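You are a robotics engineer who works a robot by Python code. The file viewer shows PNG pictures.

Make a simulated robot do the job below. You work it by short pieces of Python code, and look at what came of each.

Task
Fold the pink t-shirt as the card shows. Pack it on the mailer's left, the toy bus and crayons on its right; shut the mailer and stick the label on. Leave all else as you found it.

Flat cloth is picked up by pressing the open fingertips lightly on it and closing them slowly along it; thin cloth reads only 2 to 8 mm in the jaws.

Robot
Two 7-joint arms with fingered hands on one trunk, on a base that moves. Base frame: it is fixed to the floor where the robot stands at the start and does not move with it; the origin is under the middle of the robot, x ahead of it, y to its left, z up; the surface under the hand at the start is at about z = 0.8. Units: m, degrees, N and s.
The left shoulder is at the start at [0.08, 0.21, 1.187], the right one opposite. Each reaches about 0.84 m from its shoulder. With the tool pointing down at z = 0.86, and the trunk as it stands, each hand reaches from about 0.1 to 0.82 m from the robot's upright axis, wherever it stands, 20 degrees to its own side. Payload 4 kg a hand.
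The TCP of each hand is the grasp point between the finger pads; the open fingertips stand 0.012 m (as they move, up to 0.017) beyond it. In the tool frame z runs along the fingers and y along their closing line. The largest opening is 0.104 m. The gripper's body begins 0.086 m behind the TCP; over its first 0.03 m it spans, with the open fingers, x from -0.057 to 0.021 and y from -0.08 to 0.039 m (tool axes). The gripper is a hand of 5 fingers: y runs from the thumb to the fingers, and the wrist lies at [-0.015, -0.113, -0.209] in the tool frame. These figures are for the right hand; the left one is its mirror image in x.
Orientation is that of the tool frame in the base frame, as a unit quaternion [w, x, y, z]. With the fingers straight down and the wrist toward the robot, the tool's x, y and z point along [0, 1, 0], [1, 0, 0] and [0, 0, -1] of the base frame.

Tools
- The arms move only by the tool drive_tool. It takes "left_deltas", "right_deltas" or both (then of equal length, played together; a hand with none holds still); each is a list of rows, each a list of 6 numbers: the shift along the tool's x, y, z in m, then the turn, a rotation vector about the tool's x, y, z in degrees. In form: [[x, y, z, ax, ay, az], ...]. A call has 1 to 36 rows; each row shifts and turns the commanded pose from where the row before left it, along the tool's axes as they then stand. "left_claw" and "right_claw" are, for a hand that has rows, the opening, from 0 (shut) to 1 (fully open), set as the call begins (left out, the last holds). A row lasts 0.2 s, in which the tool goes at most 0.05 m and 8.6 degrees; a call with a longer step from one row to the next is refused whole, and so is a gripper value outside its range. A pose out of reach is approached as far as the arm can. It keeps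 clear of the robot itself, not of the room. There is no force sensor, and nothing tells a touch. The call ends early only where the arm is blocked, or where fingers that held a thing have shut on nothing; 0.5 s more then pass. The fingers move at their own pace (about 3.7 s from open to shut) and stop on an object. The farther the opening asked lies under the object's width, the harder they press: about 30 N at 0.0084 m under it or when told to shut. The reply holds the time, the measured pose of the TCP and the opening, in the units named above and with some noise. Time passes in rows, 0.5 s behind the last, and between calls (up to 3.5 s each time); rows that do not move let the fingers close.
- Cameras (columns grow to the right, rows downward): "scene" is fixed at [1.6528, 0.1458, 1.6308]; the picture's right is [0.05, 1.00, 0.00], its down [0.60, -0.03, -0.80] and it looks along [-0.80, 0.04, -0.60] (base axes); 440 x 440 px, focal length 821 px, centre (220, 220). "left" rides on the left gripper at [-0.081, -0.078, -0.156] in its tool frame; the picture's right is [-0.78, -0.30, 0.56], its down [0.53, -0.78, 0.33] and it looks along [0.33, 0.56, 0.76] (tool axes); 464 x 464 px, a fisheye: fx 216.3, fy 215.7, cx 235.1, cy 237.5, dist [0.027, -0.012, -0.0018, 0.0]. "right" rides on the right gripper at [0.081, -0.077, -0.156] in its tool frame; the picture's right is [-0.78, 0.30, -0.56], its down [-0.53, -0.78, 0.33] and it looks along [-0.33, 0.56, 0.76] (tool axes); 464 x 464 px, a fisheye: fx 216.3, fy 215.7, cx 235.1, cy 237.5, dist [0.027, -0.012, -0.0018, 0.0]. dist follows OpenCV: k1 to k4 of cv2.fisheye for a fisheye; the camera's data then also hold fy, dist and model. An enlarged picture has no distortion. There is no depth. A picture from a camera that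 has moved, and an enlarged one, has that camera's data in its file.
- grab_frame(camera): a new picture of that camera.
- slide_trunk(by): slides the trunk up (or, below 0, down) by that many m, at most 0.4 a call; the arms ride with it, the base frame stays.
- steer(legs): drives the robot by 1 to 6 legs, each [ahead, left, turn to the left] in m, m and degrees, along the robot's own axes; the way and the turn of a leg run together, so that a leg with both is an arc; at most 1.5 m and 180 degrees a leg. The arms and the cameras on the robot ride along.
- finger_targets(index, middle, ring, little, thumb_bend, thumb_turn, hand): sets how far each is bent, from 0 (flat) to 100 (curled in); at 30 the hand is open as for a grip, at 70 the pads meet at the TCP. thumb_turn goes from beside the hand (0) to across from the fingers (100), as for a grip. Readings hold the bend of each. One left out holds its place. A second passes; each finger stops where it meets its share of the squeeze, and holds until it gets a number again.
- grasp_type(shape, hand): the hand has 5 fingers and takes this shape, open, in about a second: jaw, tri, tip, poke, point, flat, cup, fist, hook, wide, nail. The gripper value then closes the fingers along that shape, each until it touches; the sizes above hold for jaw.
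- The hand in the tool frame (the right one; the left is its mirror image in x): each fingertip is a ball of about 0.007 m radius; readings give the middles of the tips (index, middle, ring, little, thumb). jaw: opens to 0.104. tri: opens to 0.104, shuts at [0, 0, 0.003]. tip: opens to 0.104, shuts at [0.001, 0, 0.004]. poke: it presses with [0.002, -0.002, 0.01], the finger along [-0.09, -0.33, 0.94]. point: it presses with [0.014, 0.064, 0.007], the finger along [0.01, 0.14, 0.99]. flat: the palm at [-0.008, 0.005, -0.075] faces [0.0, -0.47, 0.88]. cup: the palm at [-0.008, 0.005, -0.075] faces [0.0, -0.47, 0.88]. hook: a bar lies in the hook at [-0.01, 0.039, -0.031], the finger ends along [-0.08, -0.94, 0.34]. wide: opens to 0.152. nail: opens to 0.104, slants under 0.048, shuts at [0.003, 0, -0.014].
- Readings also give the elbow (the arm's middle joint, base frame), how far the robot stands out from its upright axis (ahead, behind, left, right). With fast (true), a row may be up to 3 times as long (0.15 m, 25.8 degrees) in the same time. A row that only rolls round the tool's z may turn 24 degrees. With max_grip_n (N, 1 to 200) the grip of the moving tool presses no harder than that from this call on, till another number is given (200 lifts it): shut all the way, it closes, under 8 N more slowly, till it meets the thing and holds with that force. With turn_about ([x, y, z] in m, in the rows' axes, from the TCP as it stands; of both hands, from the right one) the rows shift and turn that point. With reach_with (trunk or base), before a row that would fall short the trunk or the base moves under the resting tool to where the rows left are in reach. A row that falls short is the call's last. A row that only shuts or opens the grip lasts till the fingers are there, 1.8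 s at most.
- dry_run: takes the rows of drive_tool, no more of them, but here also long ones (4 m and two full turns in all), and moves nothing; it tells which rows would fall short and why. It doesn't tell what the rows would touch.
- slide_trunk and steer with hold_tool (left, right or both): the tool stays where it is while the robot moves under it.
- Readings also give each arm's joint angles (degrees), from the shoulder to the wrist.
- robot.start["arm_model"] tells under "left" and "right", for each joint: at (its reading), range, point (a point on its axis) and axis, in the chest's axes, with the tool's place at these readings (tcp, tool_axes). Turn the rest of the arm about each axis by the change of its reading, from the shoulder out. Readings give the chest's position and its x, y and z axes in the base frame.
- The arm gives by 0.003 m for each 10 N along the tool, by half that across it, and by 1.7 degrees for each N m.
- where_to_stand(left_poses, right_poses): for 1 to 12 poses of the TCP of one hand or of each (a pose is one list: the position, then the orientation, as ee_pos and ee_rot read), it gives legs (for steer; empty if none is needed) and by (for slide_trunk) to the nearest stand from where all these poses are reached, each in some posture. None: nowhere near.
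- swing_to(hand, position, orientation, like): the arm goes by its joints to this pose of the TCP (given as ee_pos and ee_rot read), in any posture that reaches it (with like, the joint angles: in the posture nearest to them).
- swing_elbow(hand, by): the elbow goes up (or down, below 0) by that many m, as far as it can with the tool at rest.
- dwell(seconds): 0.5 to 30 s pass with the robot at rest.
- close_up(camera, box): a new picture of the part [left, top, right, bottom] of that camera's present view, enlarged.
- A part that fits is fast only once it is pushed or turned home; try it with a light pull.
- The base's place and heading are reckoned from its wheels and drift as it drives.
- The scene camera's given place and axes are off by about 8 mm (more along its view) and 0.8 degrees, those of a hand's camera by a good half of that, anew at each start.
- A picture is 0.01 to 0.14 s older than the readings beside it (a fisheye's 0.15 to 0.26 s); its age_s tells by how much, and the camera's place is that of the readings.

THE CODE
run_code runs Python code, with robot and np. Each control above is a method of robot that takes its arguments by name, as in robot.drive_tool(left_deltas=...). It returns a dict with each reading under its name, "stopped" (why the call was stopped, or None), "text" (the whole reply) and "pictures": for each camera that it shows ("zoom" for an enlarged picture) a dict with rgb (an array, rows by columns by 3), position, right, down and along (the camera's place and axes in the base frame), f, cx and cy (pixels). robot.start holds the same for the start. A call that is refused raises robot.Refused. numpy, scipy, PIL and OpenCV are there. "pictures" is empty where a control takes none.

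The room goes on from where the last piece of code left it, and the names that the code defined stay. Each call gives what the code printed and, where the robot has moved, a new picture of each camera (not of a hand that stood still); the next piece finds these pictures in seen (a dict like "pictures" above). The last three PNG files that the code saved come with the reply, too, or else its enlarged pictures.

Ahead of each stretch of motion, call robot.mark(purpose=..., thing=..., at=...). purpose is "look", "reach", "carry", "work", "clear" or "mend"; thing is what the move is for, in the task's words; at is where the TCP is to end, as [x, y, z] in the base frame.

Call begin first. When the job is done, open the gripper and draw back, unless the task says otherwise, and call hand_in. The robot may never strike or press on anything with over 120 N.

Request:
begin()

```text
The code runs in /workdir/runs/start0.
time_s: 0.0
left_ee_pos: [0.5453, 0.2772, 1.0246]
left_ee_rot: [-0.001, 0.707, 0.707, -0.001]
left_gripper_width: 0.1037
left_shape: jaw
left_bend: [30.0, 30.0, 30.0, 30.0, 30.0, 97.0]
left_fingertips: [[-0.0066, 0.0576, 0.0029], [0.0105, 0.0589, 0.0043], [0.0284, 0.0594, 0.0], [0.0433, 0.057, -0.019], [0.0002, -0.0588, 0.0022]]
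left_joint angles: [46.1, 59.8, -45.2, 98.5, 40.7, -98.1, 19.2]
left_elbow: [0.245, 0.401, 1.024]
right_ee_pos: [0.4699, -0.1915, 0.9948]
right_ee_rot: [-0.001, 0.707, 0.707, -0.001]
right_gripper_width: 0.1037
right_shape: jaw
right_bend: [30.0, 30.0, 30.0, 30.0, 30.0, 97.0]
right_fingertips: [[0.0063, 0.0581, 0.0027], [-0.0106, 0.0586, 0.0045], [-0.0282, 0.0592, 0.0004], [-0.0433, 0.0571, -0.0195], [0.0006, -0.0594, 0.0022]]
right_joint angles: [51.1, 62.0, -66.1, 118.1, 42.8, -98.3, 45.0]
right_elbow: [0.23, -0.425, 1.04]
trunk travel left (down, up): [-0.562, 0.278]
robot x, y, heading: [-0.0004, 0.0013, -0.1]
stands out: [0.62, 0.27, 0.48, 0.5]
chest position: [0.0031, 0.0001, 1.1873]
chest axes: [[1.0, 0.0, -0.0026], [0.0, 1.0, -0.0001], [0.0026, 0.0001, 1.0]]
at 0 s; pictures: scene, right, left
```

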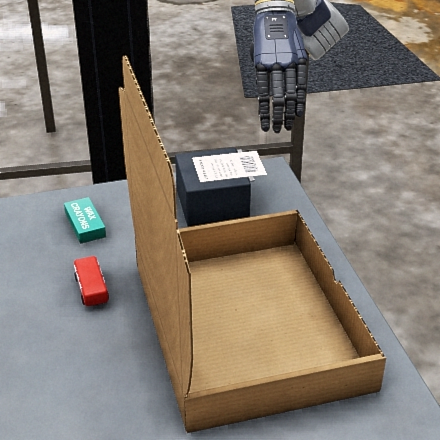

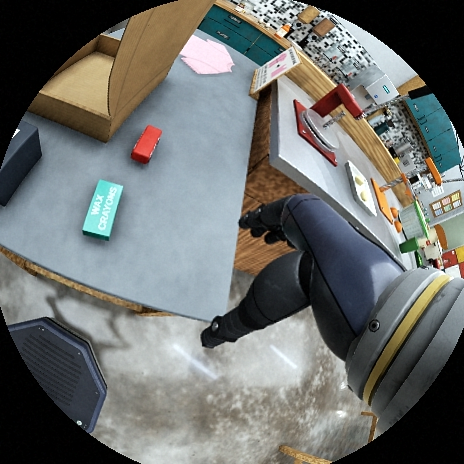

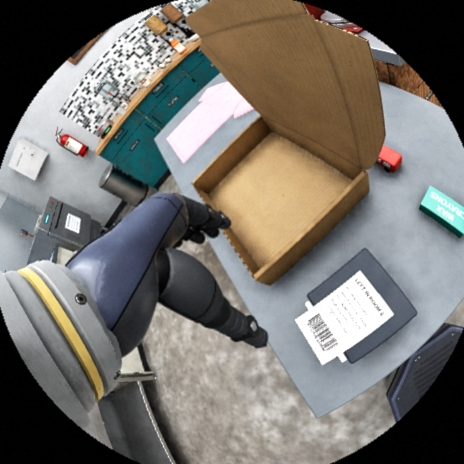

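```python
import numpy as np, cv2, json
from PIL import Image
print(robot.start.keys())
for k,v in robot.start['pictures'].items():
    print(k, {a:(b if a!='rgb' else b.shape) for a,b in v.items()})
print(robot.start['arm_model'])
print([m for m in dir(robot) if not m.startswith('_')])
for k,v in robot.start['pictures'].items():
    Image.fromarray(v['rgb']).resize((1100,1100),Image.LANCZOS).save(f'{k}_0.png')
```

```text
dict_keys(['stopped', 'text', 'time_s', 'left_ee_pos', 'left_ee_rot', 'left_gripper_width', 'left_shape', 'left_bend', 'left_fingertips', 'left_joint angles', 'left_elbow', 'right_ee_pos', 'right_ee_rot', 'right_gripper_width', 'right_shape', 'right_bend', 'right_fingertips', 'right_joint angles', 'right_elbow', 'trunk travel left (down, up)', 'robot x, y, heading', 'stands out', 'chest position', 'chest axes', 'pictures', 'arm_model'])
scene {'position': array([1.6528, 0.1458, 1.6308]), 'right': array([0.0546, 0.9985, 0.    ]), 'down': array([ 0.5994, -0.0328, -0.7998]), 'along': array([-0.7986,  0.0437, -0.6003]), 'f': 821.1, 'cx': 220.0, 'cy': 220.0, 'age_s': 0.072, 'rgb': (440, 440, 3)}
right {'position': array([ 0.3932, -0.1107,  1.1506]), 'right': array([ 0.2977, -0.7765,  0.5554]), 'down': array([-0.7768, -0.5352, -0.3319]), 'along': array([ 0.5549, -0.3326, -0.7625]), 'f': 216.3, 'cx': 235.1, 'cy': 237.5, 'fy': 215.7, 'dist': array([ 0.027 , -0.012 , -0.0018,  0.    ]), 'model': 'fisheye', 'age_s': 0.245, 'rgb': (464, 464, 3)}
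left {'position': array([0.4689, 0.1958, 1.1805]), 'right': array([-0.2959, -0.7761, -0.557 ]), 'down': array([-0.7777,  0.5342, -0.3313]), 'along': array([ 0.5546,  0.3351, -0.7617]), 'f': 216.3, 'cx': 235.1, 'cy': 237.5, 'fy': 215.7, 'dist': array([ 0.027 , -0.012 , -0.0018,  0.    ]), 'model': 'fisheye', 'age_s': 0.245, 'rgb': (464, 464, 3)}
{'left': {'at': [46.09, 59.77, -45.2, 98.46, 40.74, -98.1, 19.21], 'range': [[-107.0, 107.0], [-66.0, 124.0], [-147.0, 147.0], [2.0, 147.0], [-164.0, 164.0], [-115.0, 115.0], [-172.0, 172.0]], 'point': [[0.0767, 0.2099, 0.0703], [0.0769, 0.2099, 0.0003], [0.131, 0.2659, -0.0448], [0.2419, 0.4013, -0.1625], [0.2911, 0.3585, -0.0893], [0.4256, 0.292, 0.049], [0.4679, 0.292, -0.0067]], 'axis': [[-0.0026, -0.0001, 1.0], [0.7204, -0.6936, 0.0018], [-0.6005, -0.6225, 0.5019], [0.2614, -0.746, -0.6125], [-0.6591, 0.3256, -0.6779], [-0.2622, -0.9443, -0.1987], [-0.6049, 0.0004, 0.7963]], 'slides': [False, False, False, False, False, False, False], 'tcp': [0.5399, 0.2769, -0.1597], 'tool_axes': [[0.0003, 1.0, -0.0003], [1.0, -0.0003, 0.0039], [0.0039, -0.0003, -1.0]]}, 'right': {'at': [51.12, 62.02, -66.15, 118.11, 42.77, -98.25, 45.03], 'range': [[-107.0, 107.0], [-66.0, 124.0], [-147.0, 147.0], [2.0, 147.0], [-164.0, 164.0], [-115.0, 115.0], [-172.0, 172.0]], 'point': [[0.0767, -0.2101, 0.0703], [0.0769, -0.2101, 0.0003], [0.1269, -0.272, -0.0418], [0.227, -0.4249, -0.1473], [0.2545, -0.3496, -0.0908], [0.3505, -0.2068, 0.0188], [0.3928, -0.2068, -0.037]], 'axis': [[0.0026, 0.0001, -1.0], [-0.7784, -0.6277, -0.0021], [0.5556, -0.6874, -0.4679], [-0.0475, -0.588, 0.8075], [0.4705, 0.6999, 0.5374], [0.5635, -0.707, 0.4274], [0.6045, 0.0002, -0.7966]], 'slides': [False, False, False, False, False, False, False], 'tcp': [0.4647, -0.1917, -0.19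], 'tool_axes': [[0.0001, 1.0, 0.0003], [1.0, -0.0001, 0.0033], [0.0033, 0.0003, -1.0]]}}
['Refused', 'start']
at 0 s; pictures: scene_0.png, right_0.png, left_0.png
```

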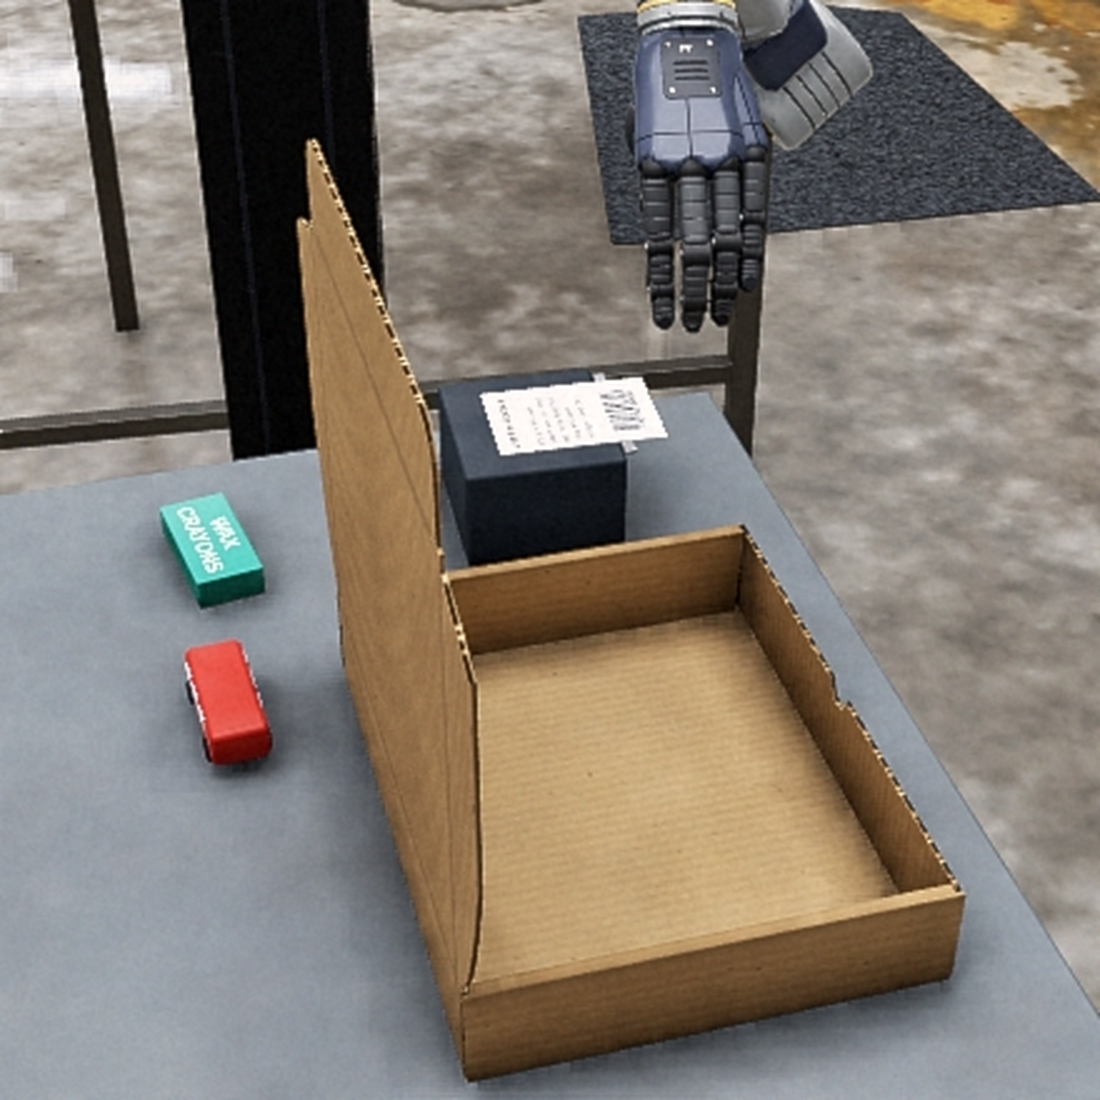

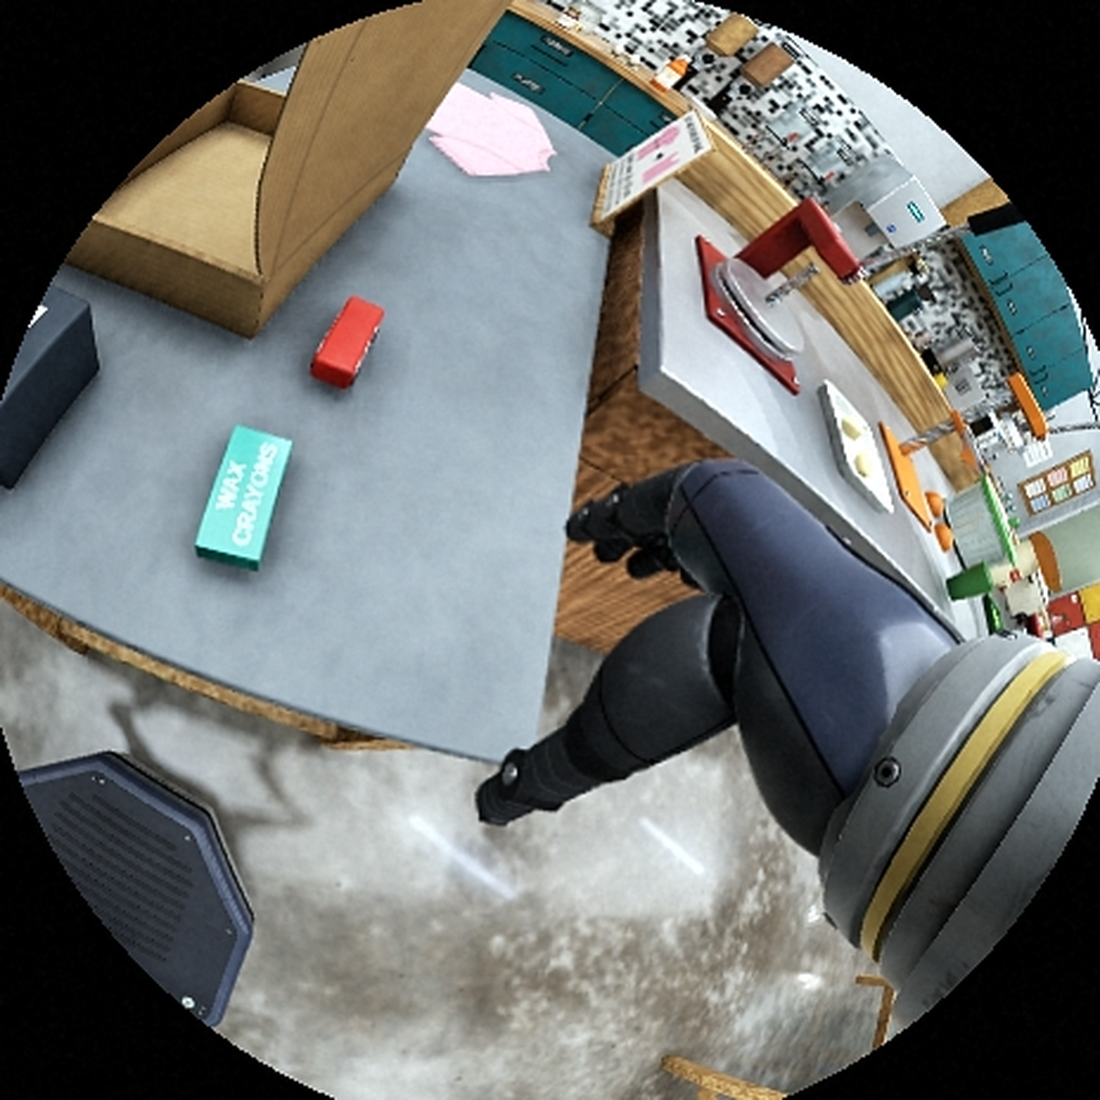

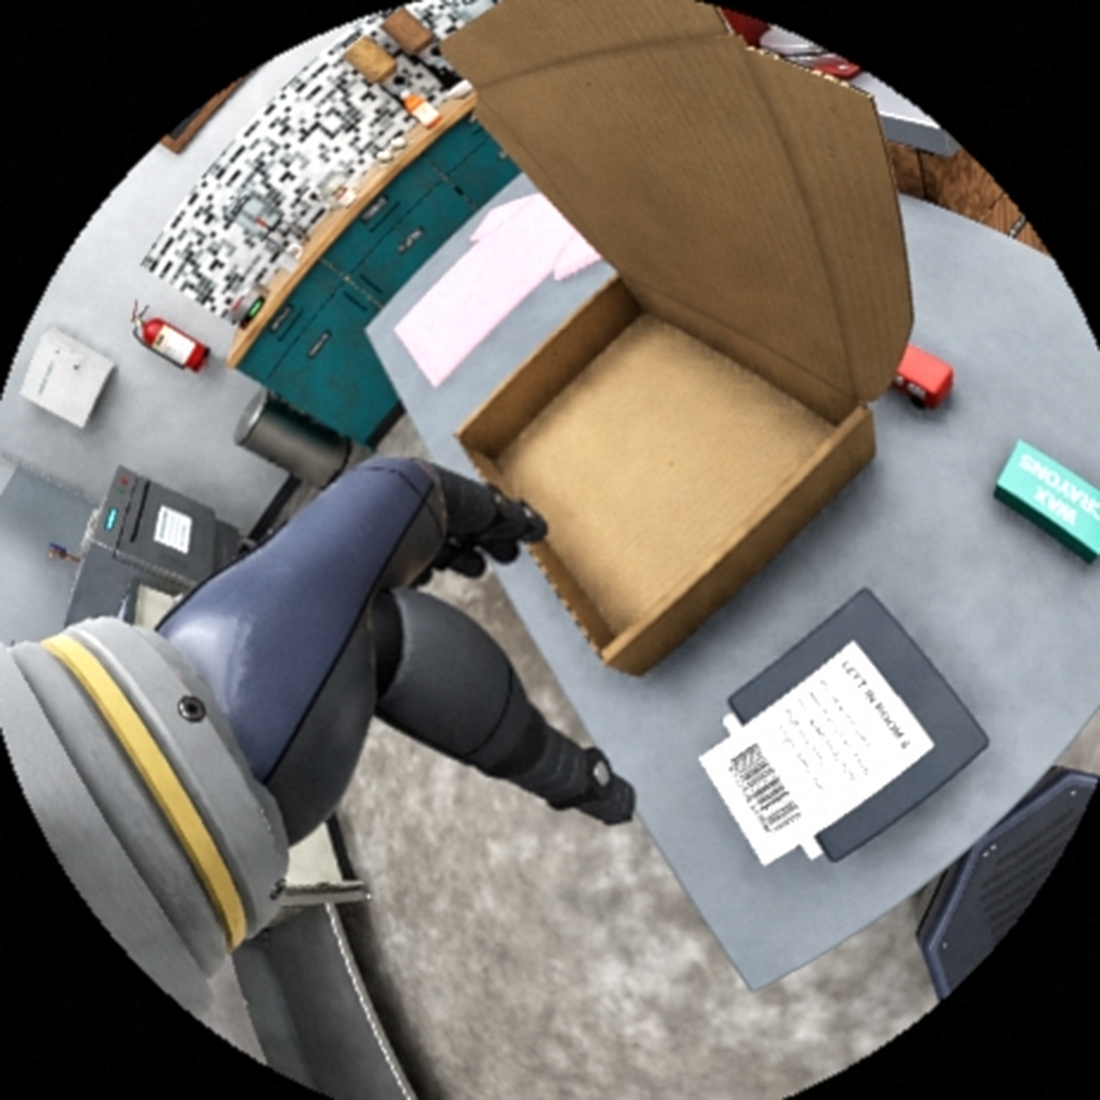

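```python
r=robot.close_up(camera='right', box=[240,40,312,112])
z_card=r['pictures']['zoom']; print({a:(b if a!='rgb' else b.shape) for a,b in z_card.items()})
Image.fromarray(z_card['rgb']).resize((1000,1000),Image.LANCZOS).save('card.png')
r=robot.close_up(camera='right', box=[170,20,250,100])
z_sh_r=r['pictures']['zoom']
Image.fromarray(z_sh_r['rgb']).resize((1000,1000),Image.LANCZOS).save('shr.png')
r=robot.close_up(camera='left', box=[150,65,265,180])
z_sh_l=r['pictures']['zoom']
Image.fromarray(z_sh_l['rgb']).resize((1000,1000),Image.LANCZOS).save('shl.png')
```

```text
{'position': array([ 0.3932, -0.1107,  1.1506]), 'right': array([ 0.2977, -0.7765,  0.5554]), 'down': array([-0.7768, -0.5352, -0.3319]), 'along': array([ 0.5549, -0.3326, -0.7625]), 'f': 656.2, 'cx': 50.2, 'cy': 891.5, 'age_s': 0.245, 'rgb': (464, 464, 3)}
at 0 s; pictures: card.png, shr.png, shl.png
```

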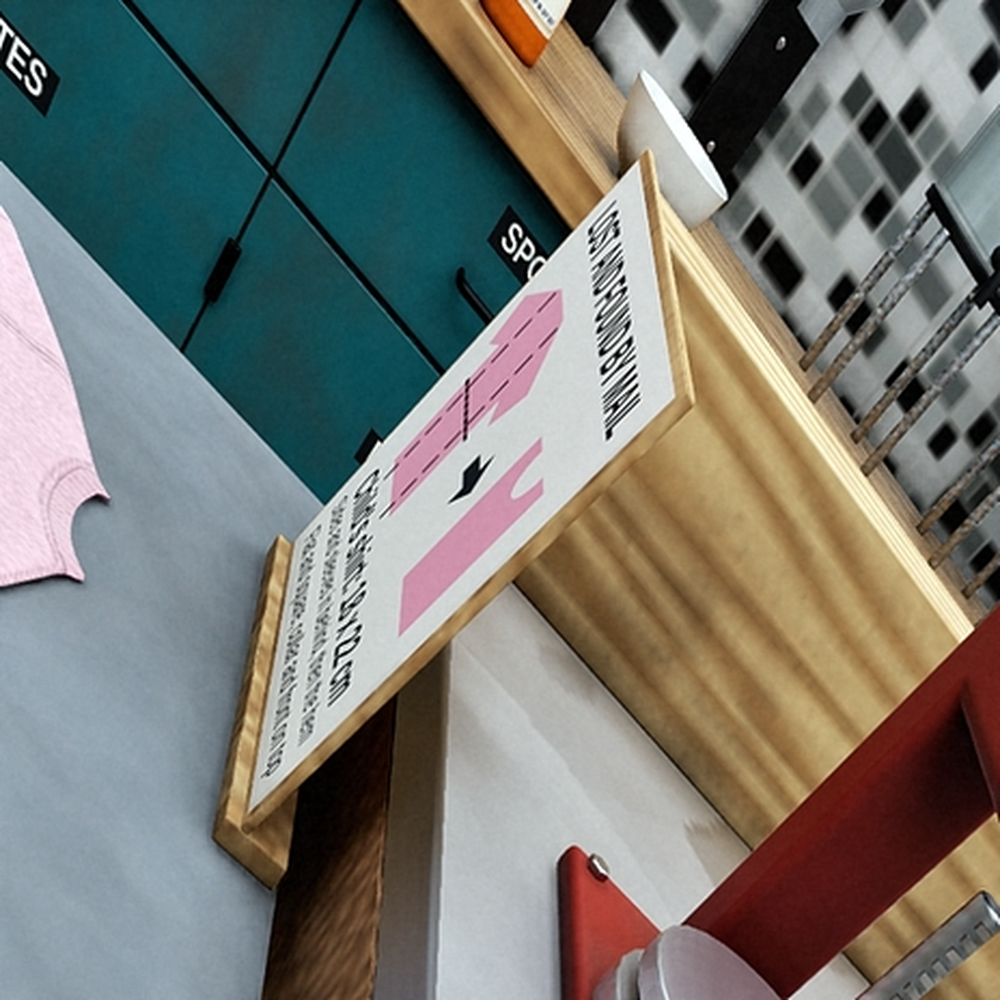

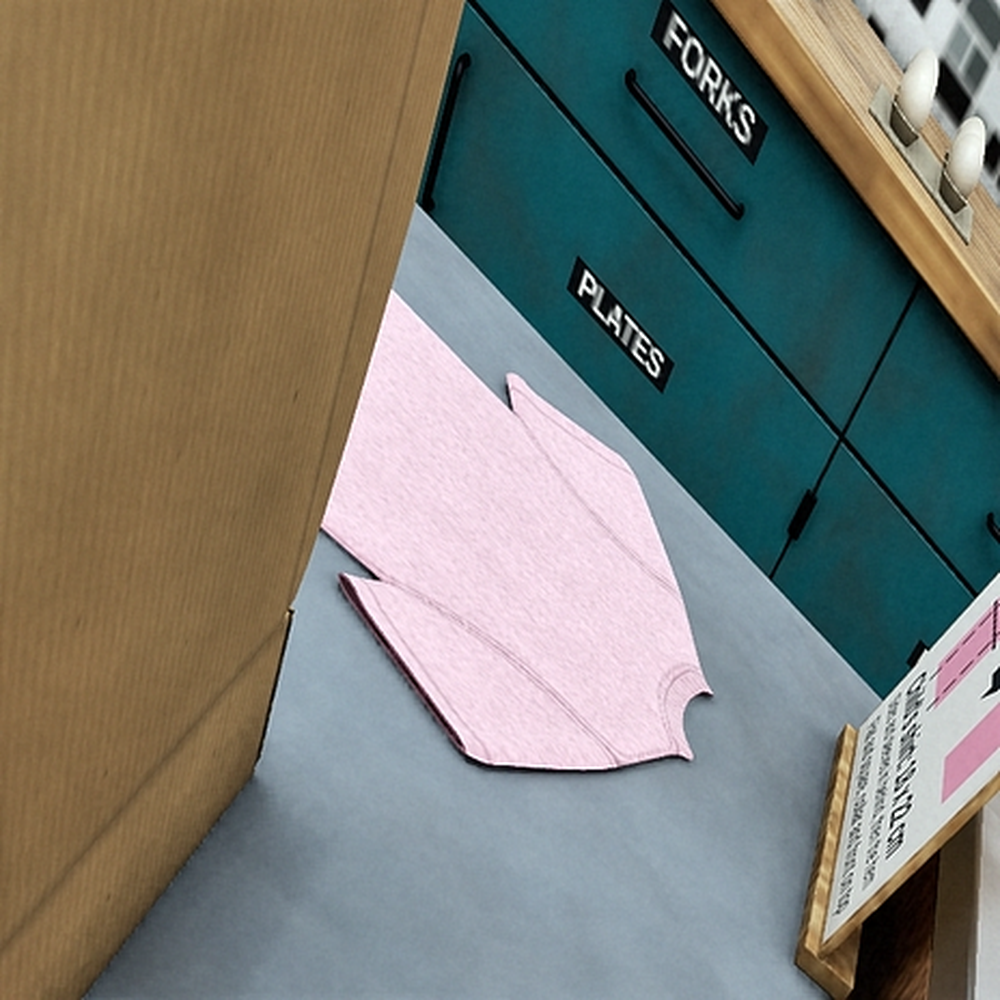

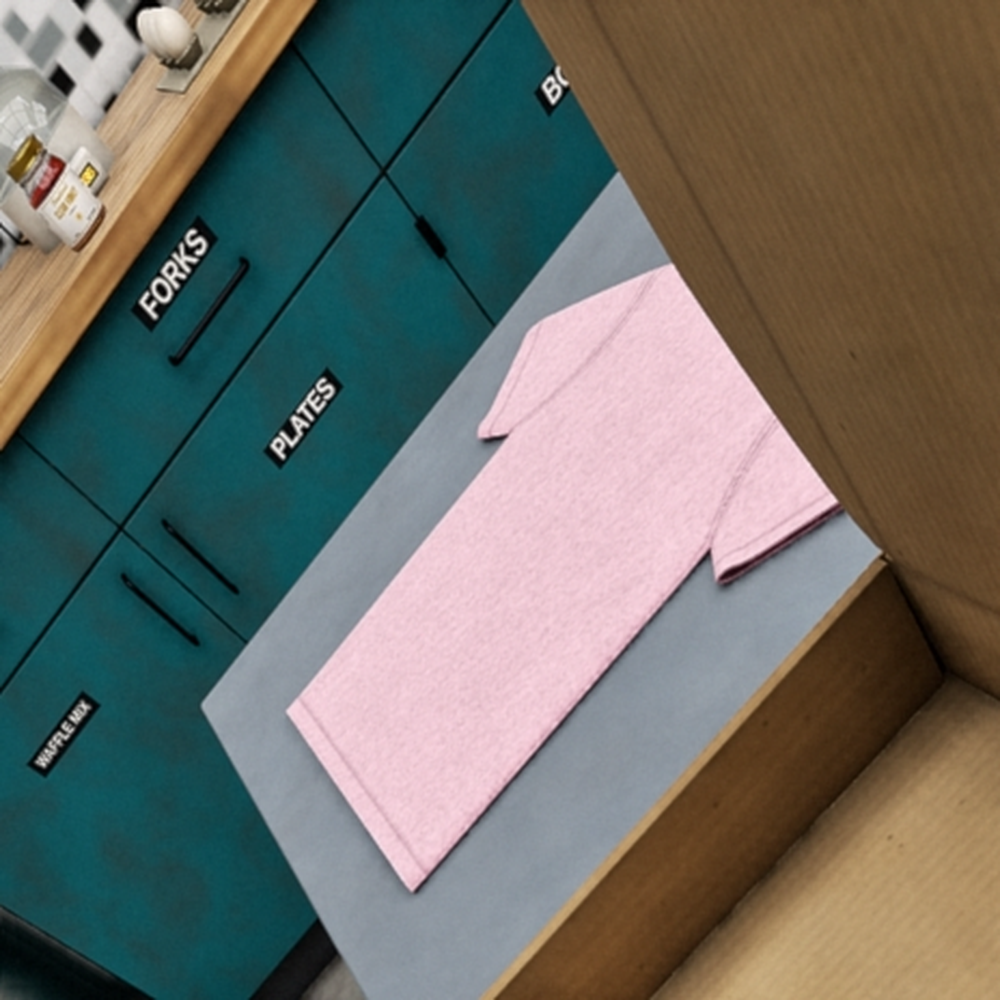

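```python
from scipy.spatial.transform import Rotation as Rot
def ray(p,u,v):
    if p.get('model')=='fisheye':
        K=np.array([[p['f'],0,p['cx']],[0,p['fy'],p['cy']],[0,0,1]])
        x=(u-p['cx'])/p['f']; y=(v-p['cy'])/p['fy']; td=np.hypot(x,y); th=td; k=p['dist']
        for _ in range(20):
            f=th*(1+k[0]*th**2+k[1]*th**4+k[2]*th**6+k[3]*th**8)-td
            df=1+3*k[0]*th**2+5*k[1]*th**4+7*k[2]*th**6+9*k[3]*th**8
            th-=f/df
        s=np.sin(th)/max(td,1e-9); d=np.array([x*s,y*s,np.cos(th)])
    else:
        d=np.array([(u-p['cx'])/p['f'],(v-p['cy'])/p['f'],1.])
    w=d[0]*p['right']+d[1]*p['down']+d[2]*p['along']
    return w/np.linalg.norm(w)
def onz(p,u,v,z):
    d=ray(p,u,v); t=(z-p['position'][2])/d[2]; return p['position']+t*d
def proj(p,P):
    P=np.asarray(P,float); D=P-p['position']
    x=D@p['right']; y=D@p['down']; z=D@p['along']
    if p.get('model')=='fisheye':
        r=np.hypot(x,y); th=np.arctan2(r,z); k=p['dist']
        td=th*(1+k[0]*th**2+k[1]*th**4+k[2]*th**6+k[3]*th**8)
        s=td/np.maximum(r,1e-12)
        return np.stack([p['cx']+p['f']*x*s,p['cy']+p['fy']*y*s],-1)
    return np.stack([p['cx']+p['f']*x/z,p['cy']+p['f']*y/z],-1)
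def tri(obs):
    A=np.zeros((3,3));b=np.zeros(3)
    for p,u,v in obs:
        d=ray(p,u,v);M=np.eye(3)-np.outer(d,d);A+=M;b+=M@p['position']
    X=np.linalg.solve(A,b)
    return X,[float(np.linalg.norm(np.cross(X-p['position'],ray(p,u,v)))) for p,u,v in obs]
np.set_printoptions(precision=4,suppress=True)
r=robot.close_up(camera='right', box=[247,44,303,100])
zc=r['pictures']['zoom']
# corners from first zoom (1000px scale)
c=np.array([[640,163],[677,398],[247,817],[292,541]])*0.464
W=[z_card['position']+ray(z_card,*q) for q in c]
c2=proj(zc,np.array(W))
H=cv2.getPerspectiveTransform(c2.astype(np.float32),np.float32([[20,20],[980,20],[980,880],[20,880]]))
Image.fromarray(cv2.warpPerspective(zc['rgb'],H,(1000,900),flags=cv2.INTER_CUBIC)).save('card.png')
```

```text
at 0 s; pictures: card.png
```

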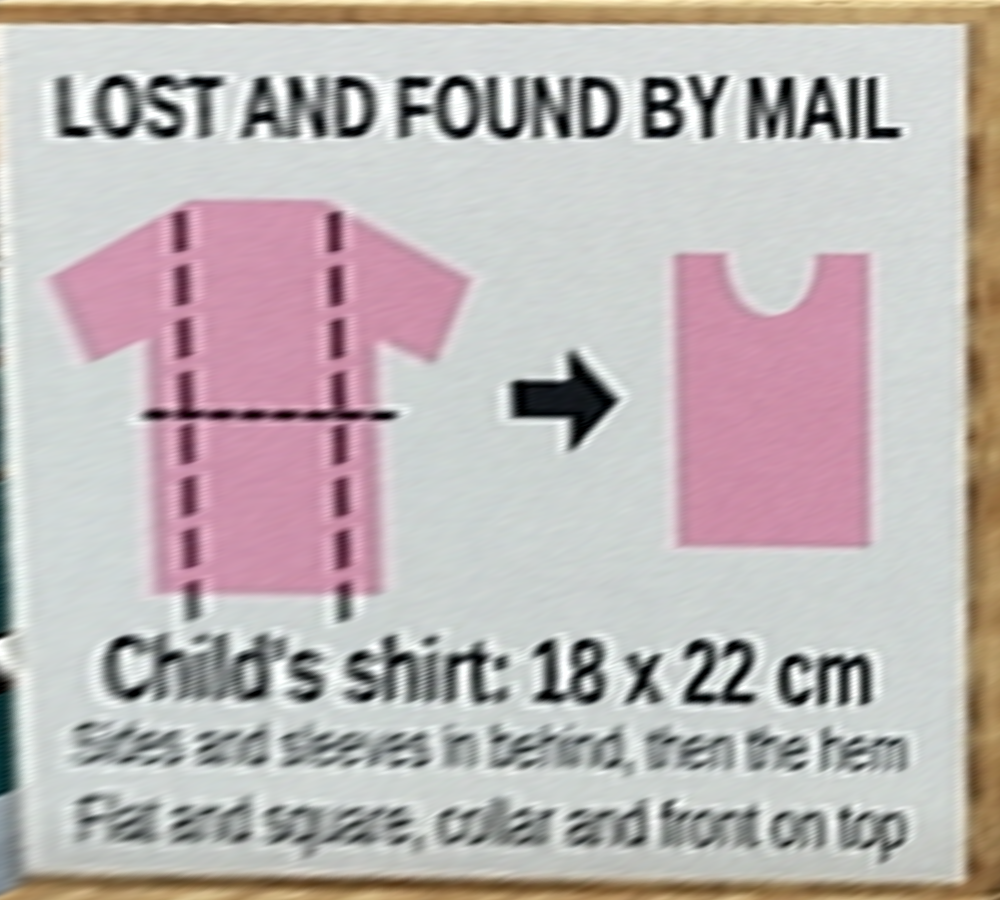

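```python
S0=robot.start['pictures']
def ortho(p,x0,x1,y0,y1,z,res=0.001,frame=None):
    # returns image with rows along -x? here: columns +x, rows -y (standard map)
    xs=np.arange(x0,x1,res); ys=np.arange(y1,y0,-res)
    X,Y=np.meshgrid(xs,ys); P=np.stack([X,Y,np.full_like(X,z)],-1)
    if frame is not None: P=frame(P)
    uv=proj(p,P).astype(np.float32)
    im=cv2.remap(p['rgb'],uv[...,0],uv[...,1],cv2.INTER_CUBIC)
    bad=((P-p['position'])@p['along'])<0.01
    im[bad]=0
    return im
def grid(im,x0,x1,y0,y1,res,step=0.1,col=(255,255,0)):
    im=im.copy()
    ov=im.copy()
    for x in np.arange(np.ceil(x0/step)*step,x1,step):
        c=int(round((x-x0)/res)); cv2.line(ov,(c,0),(c,im.shape[0]),col,1)
    for y in np.arange(np.ceil(y0/step)*step,y1,step):
        c=int(round((y1-y)/res)); cv2.line(ov,(0,c),(im.shape[1],c),col,1)
    im=cv2.addWeighted(im,0.65,ov,0.35,0)
    for x in np.arange(np.ceil(x0/step)*step,x1,step):
        c=int(round((x-x0)/res)); cv2.putText(im,f'{x:.2f}',(c+2,12),0,0.4,(255,0,0),1)
    for y in np.arange(np.ceil(y0/step)*step,y1,step):
        c=int(round((y1-y)/res)); cv2.putText(im,f'{y:.2f}',(2,c-2),0,0.4,(255,0,0),1)
    return im
k=2.5; kk=1100/464
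def sc(u,v): return (S0['scene'],(u+.5)/k-.5,(v+.5)/k-.5)
def lf(u,v): return (S0['left'],(u+.5)/kk-.5,(v+.5)/kk-.5)
def rt(u,v): return (S0['right'],(u+.5)/kk-.5,(v+.5)/kk-.5)
print('table corner',tri([sc(708,392),lf(752,990)]))
print('box back near bottom',tri([lf(874,455),rt(251,337)]))
print('box front near top',tri([sc(742,525),lf(603,655)]))
print('box front far top',tri([sc(964,893),lf(456,434)]))
print('box back far top',tri([sc(463,995),lf(617,277)]))
print('crayon',tri([sc(221,493),rt(196,546)]),tri([sc(264,568),rt(235,426),lf(1018,441)]))
print('label corners',tri([sc(641,377),lf(765,864)]),tri([sc(667,436),lf(700,757)]),tri([sc(501,455),lf(855,641)]),tri([sc(479,393),lf(935,743)]))
for n in ['scene','left','right']:
    Image.fromarray(grid(ortho(S0[n],0.2,1.9,-0.6,0.7,0.8,0.0015),0.2,1.9,-0.6,0.7,0.0015)).save(f'o_{n}.png')
```

```text
table corner (array([0.3329, 0.3415, 0.7871]), [0.0034184587806642326, 0.003418458780663957])
box back near bottom (array([0.6576, 0.073 , 0.8035]), [0.001330980193564982, 0.0013309801935650807])
box front near top (array([0.6101, 0.326 , 0.8632]), [0.0018182648873533807, 0.0018182648873533605])
box front far top (array([0.933 , 0.3964, 0.863 ]), [0.00025487887790434676, 0.00025487887790436796])
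box back far top (array([0.9836, 0.1425, 0.8594]), [0.002758042313601786, 0.0027580423136017076])
crayon (array([ 0.4867, -0.0169,  0.8138]), [0.0010957269740930874, 0.0010957269740930213]) (array([0.5773, 0.007 , 0.8299]), [0.015362391044263995, 0.01142866530040082, 0.02117957492546238])
label corners (array([0.4357, 0.2775, 0.866 ]), [0.0018683336831247334, 0.001868333683124902]) (array([0.5134, 0.2881, 0.8679]), [0.0021435735232592135, 0.00214357352325923]) (array([0.5296, 0.1744, 0.867 ]), [1.7590691259206576e-05, 1.7590691259192762e-05]) (array([0.4533, 0.162 , 0.8673]), [0.00013630521420066733, 0.00013630521420064198])
at 0 s; pictures: o_scene.png, o_left.png, o_right.png
```

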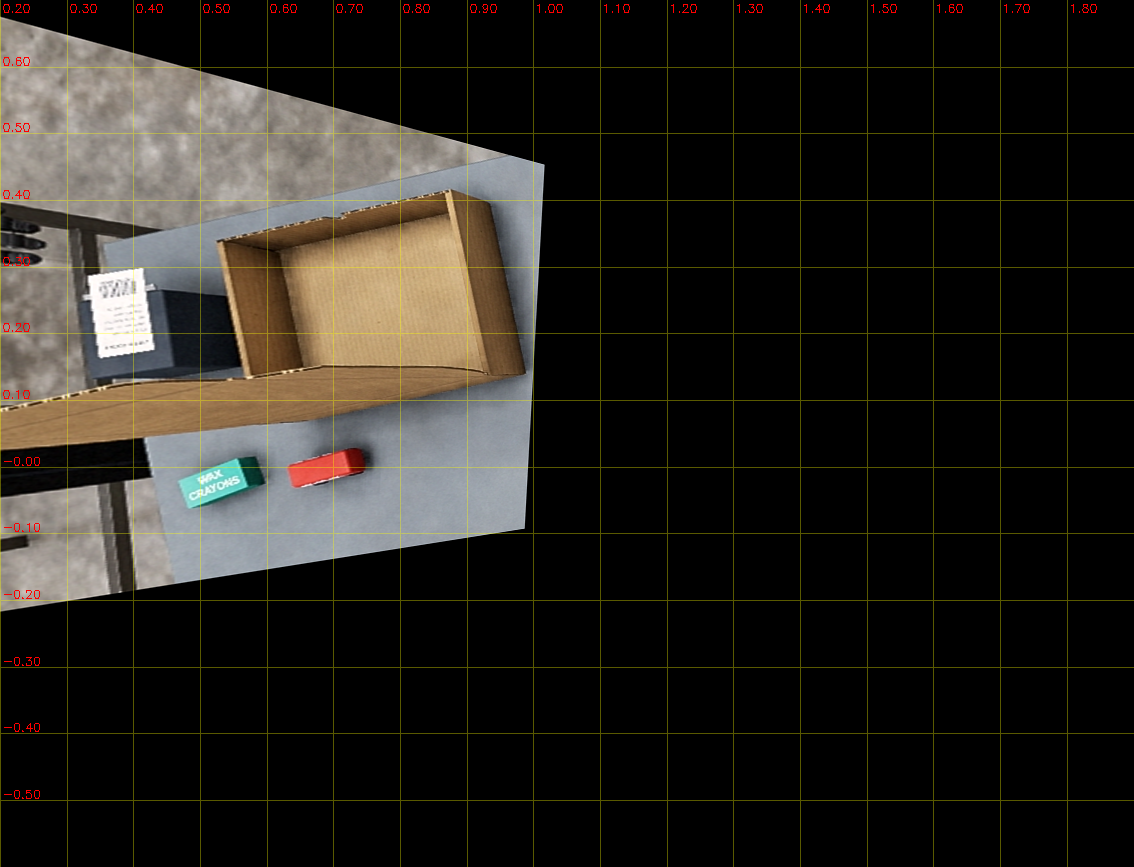

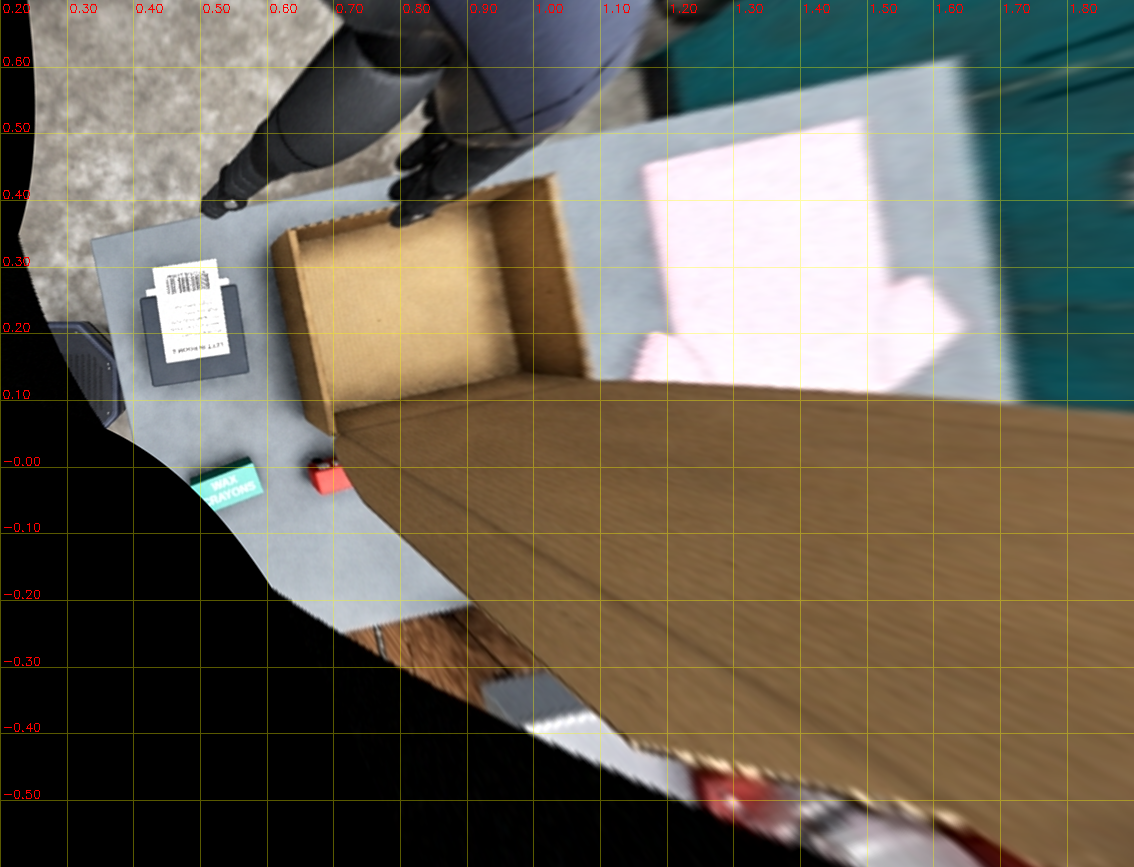

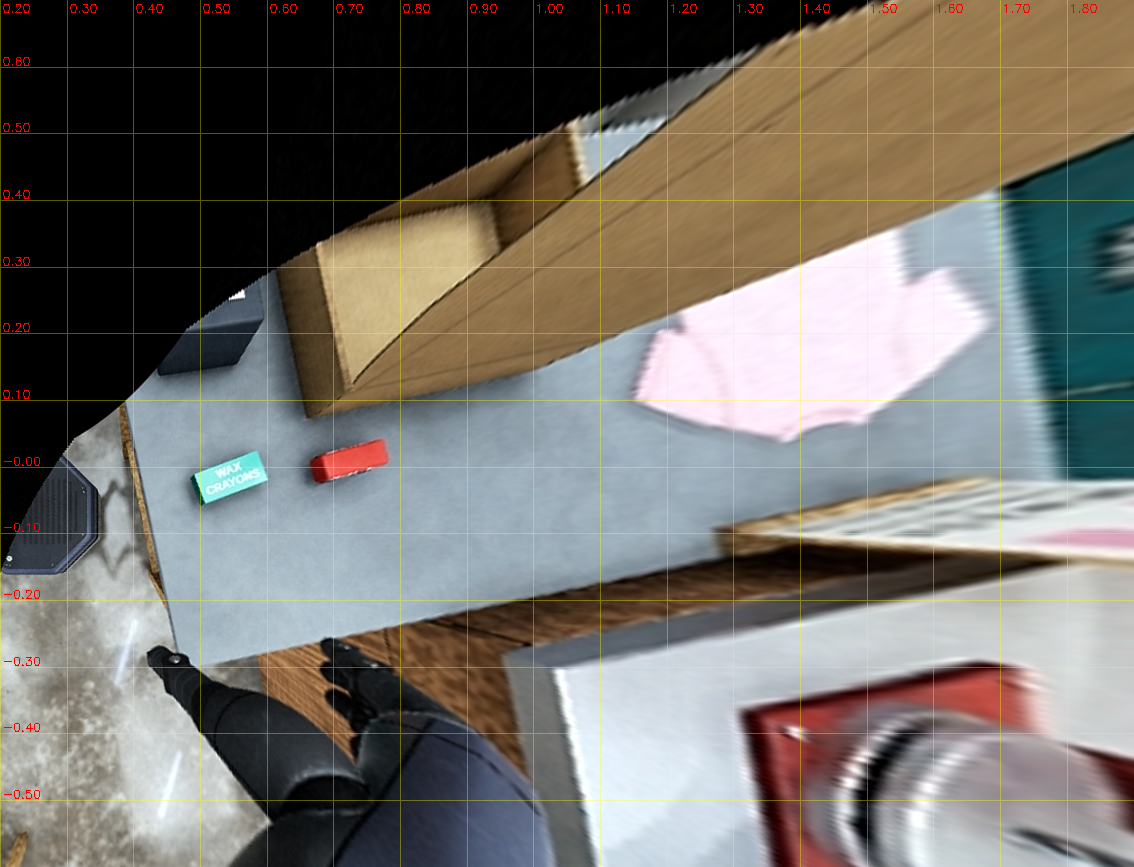

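```python
for n in ['scene','left','right']:
    Image.fromarray(grid(ortho(S0[n],-2.0,3.2,-1.5,3.0,0.0,0.005),-2.0,3.2,-1.5,3.0,0.005,step=0.5)).save(f'o_{n}.png')
```

```text
at 0 s; pictures: o_scene.png, o_left.png, o_right.png
```

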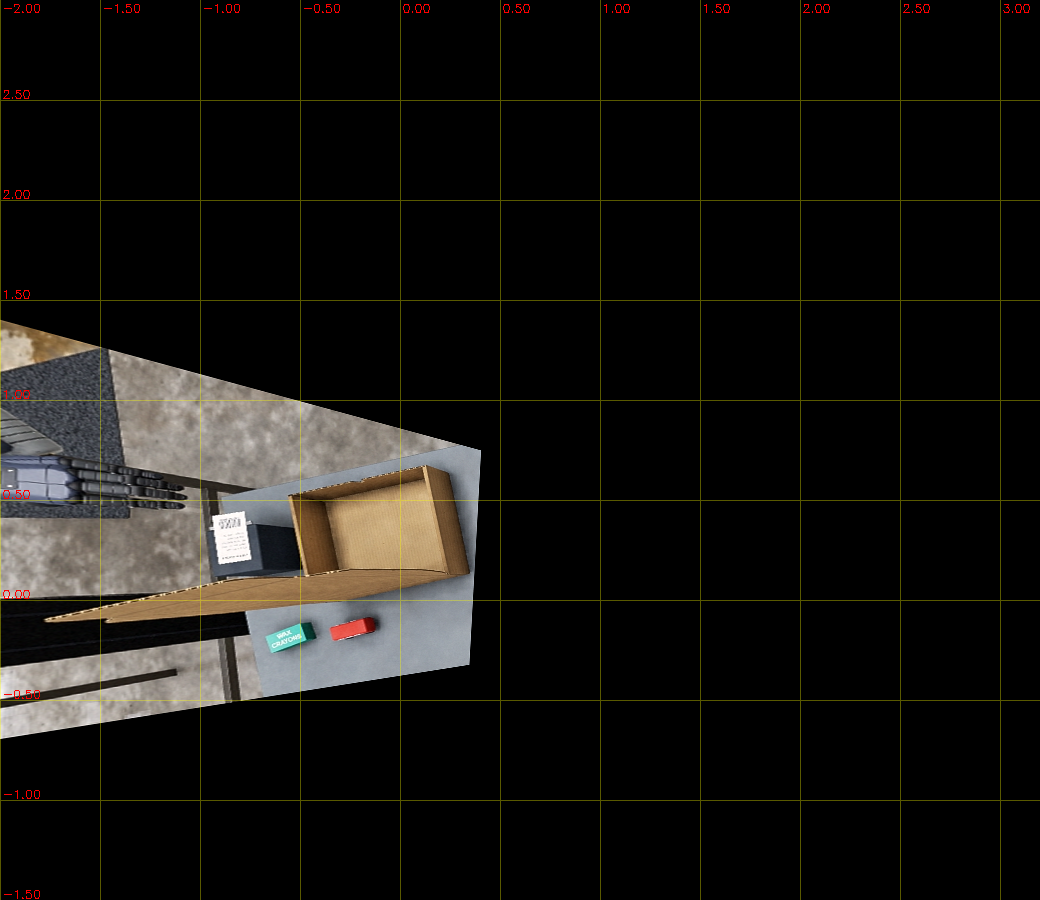

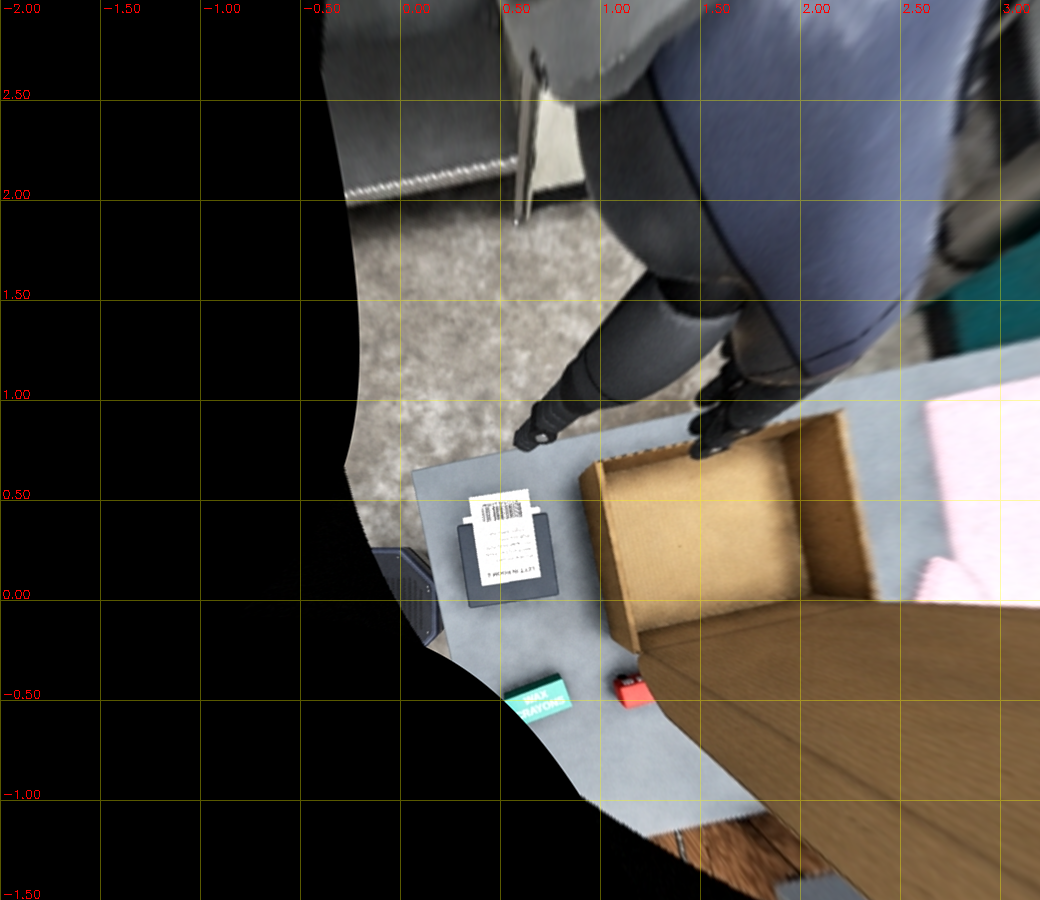

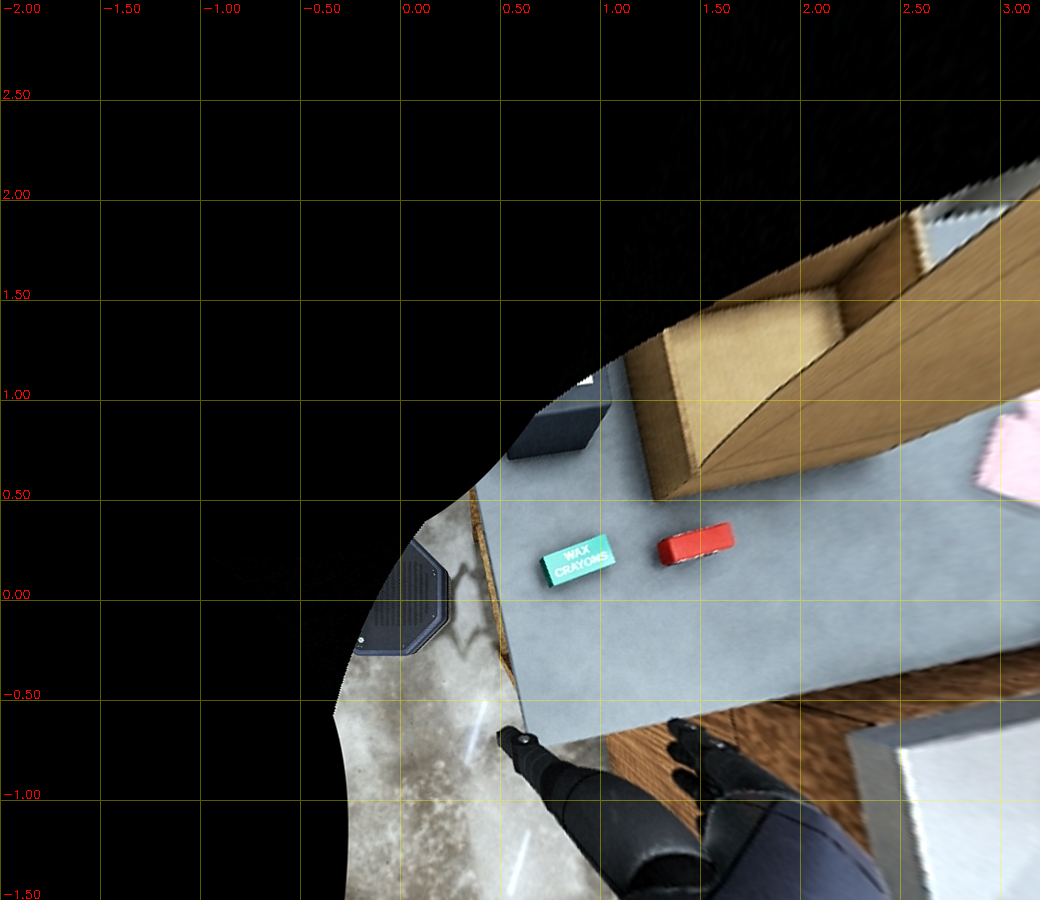

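```python
Z0={}
def zoom(cam,box,name=None,size=1000):
    r=robot.close_up(camera=cam, box=[int(b) for b in box]); z=r['pictures']['zoom']
    if name: 
        Z0[name]=z
        h,w=z['rgb'].shape[:2]; s=size/max(h,w)
        Image.fromarray(z['rgb']).resize((int(w*s),int(h*s)),Image.LANCZOS).save(name+'.png')
    return z
zoom('left',[170,0,400,230],'l_lid')
zoom('scene',[90,40,250,200],'s_lid')
zoom('right',[20,0,220,200],'r_lid')
```

```text
at 0 s; pictures: l_lid.png, s_lid.png, r_lid.png
```

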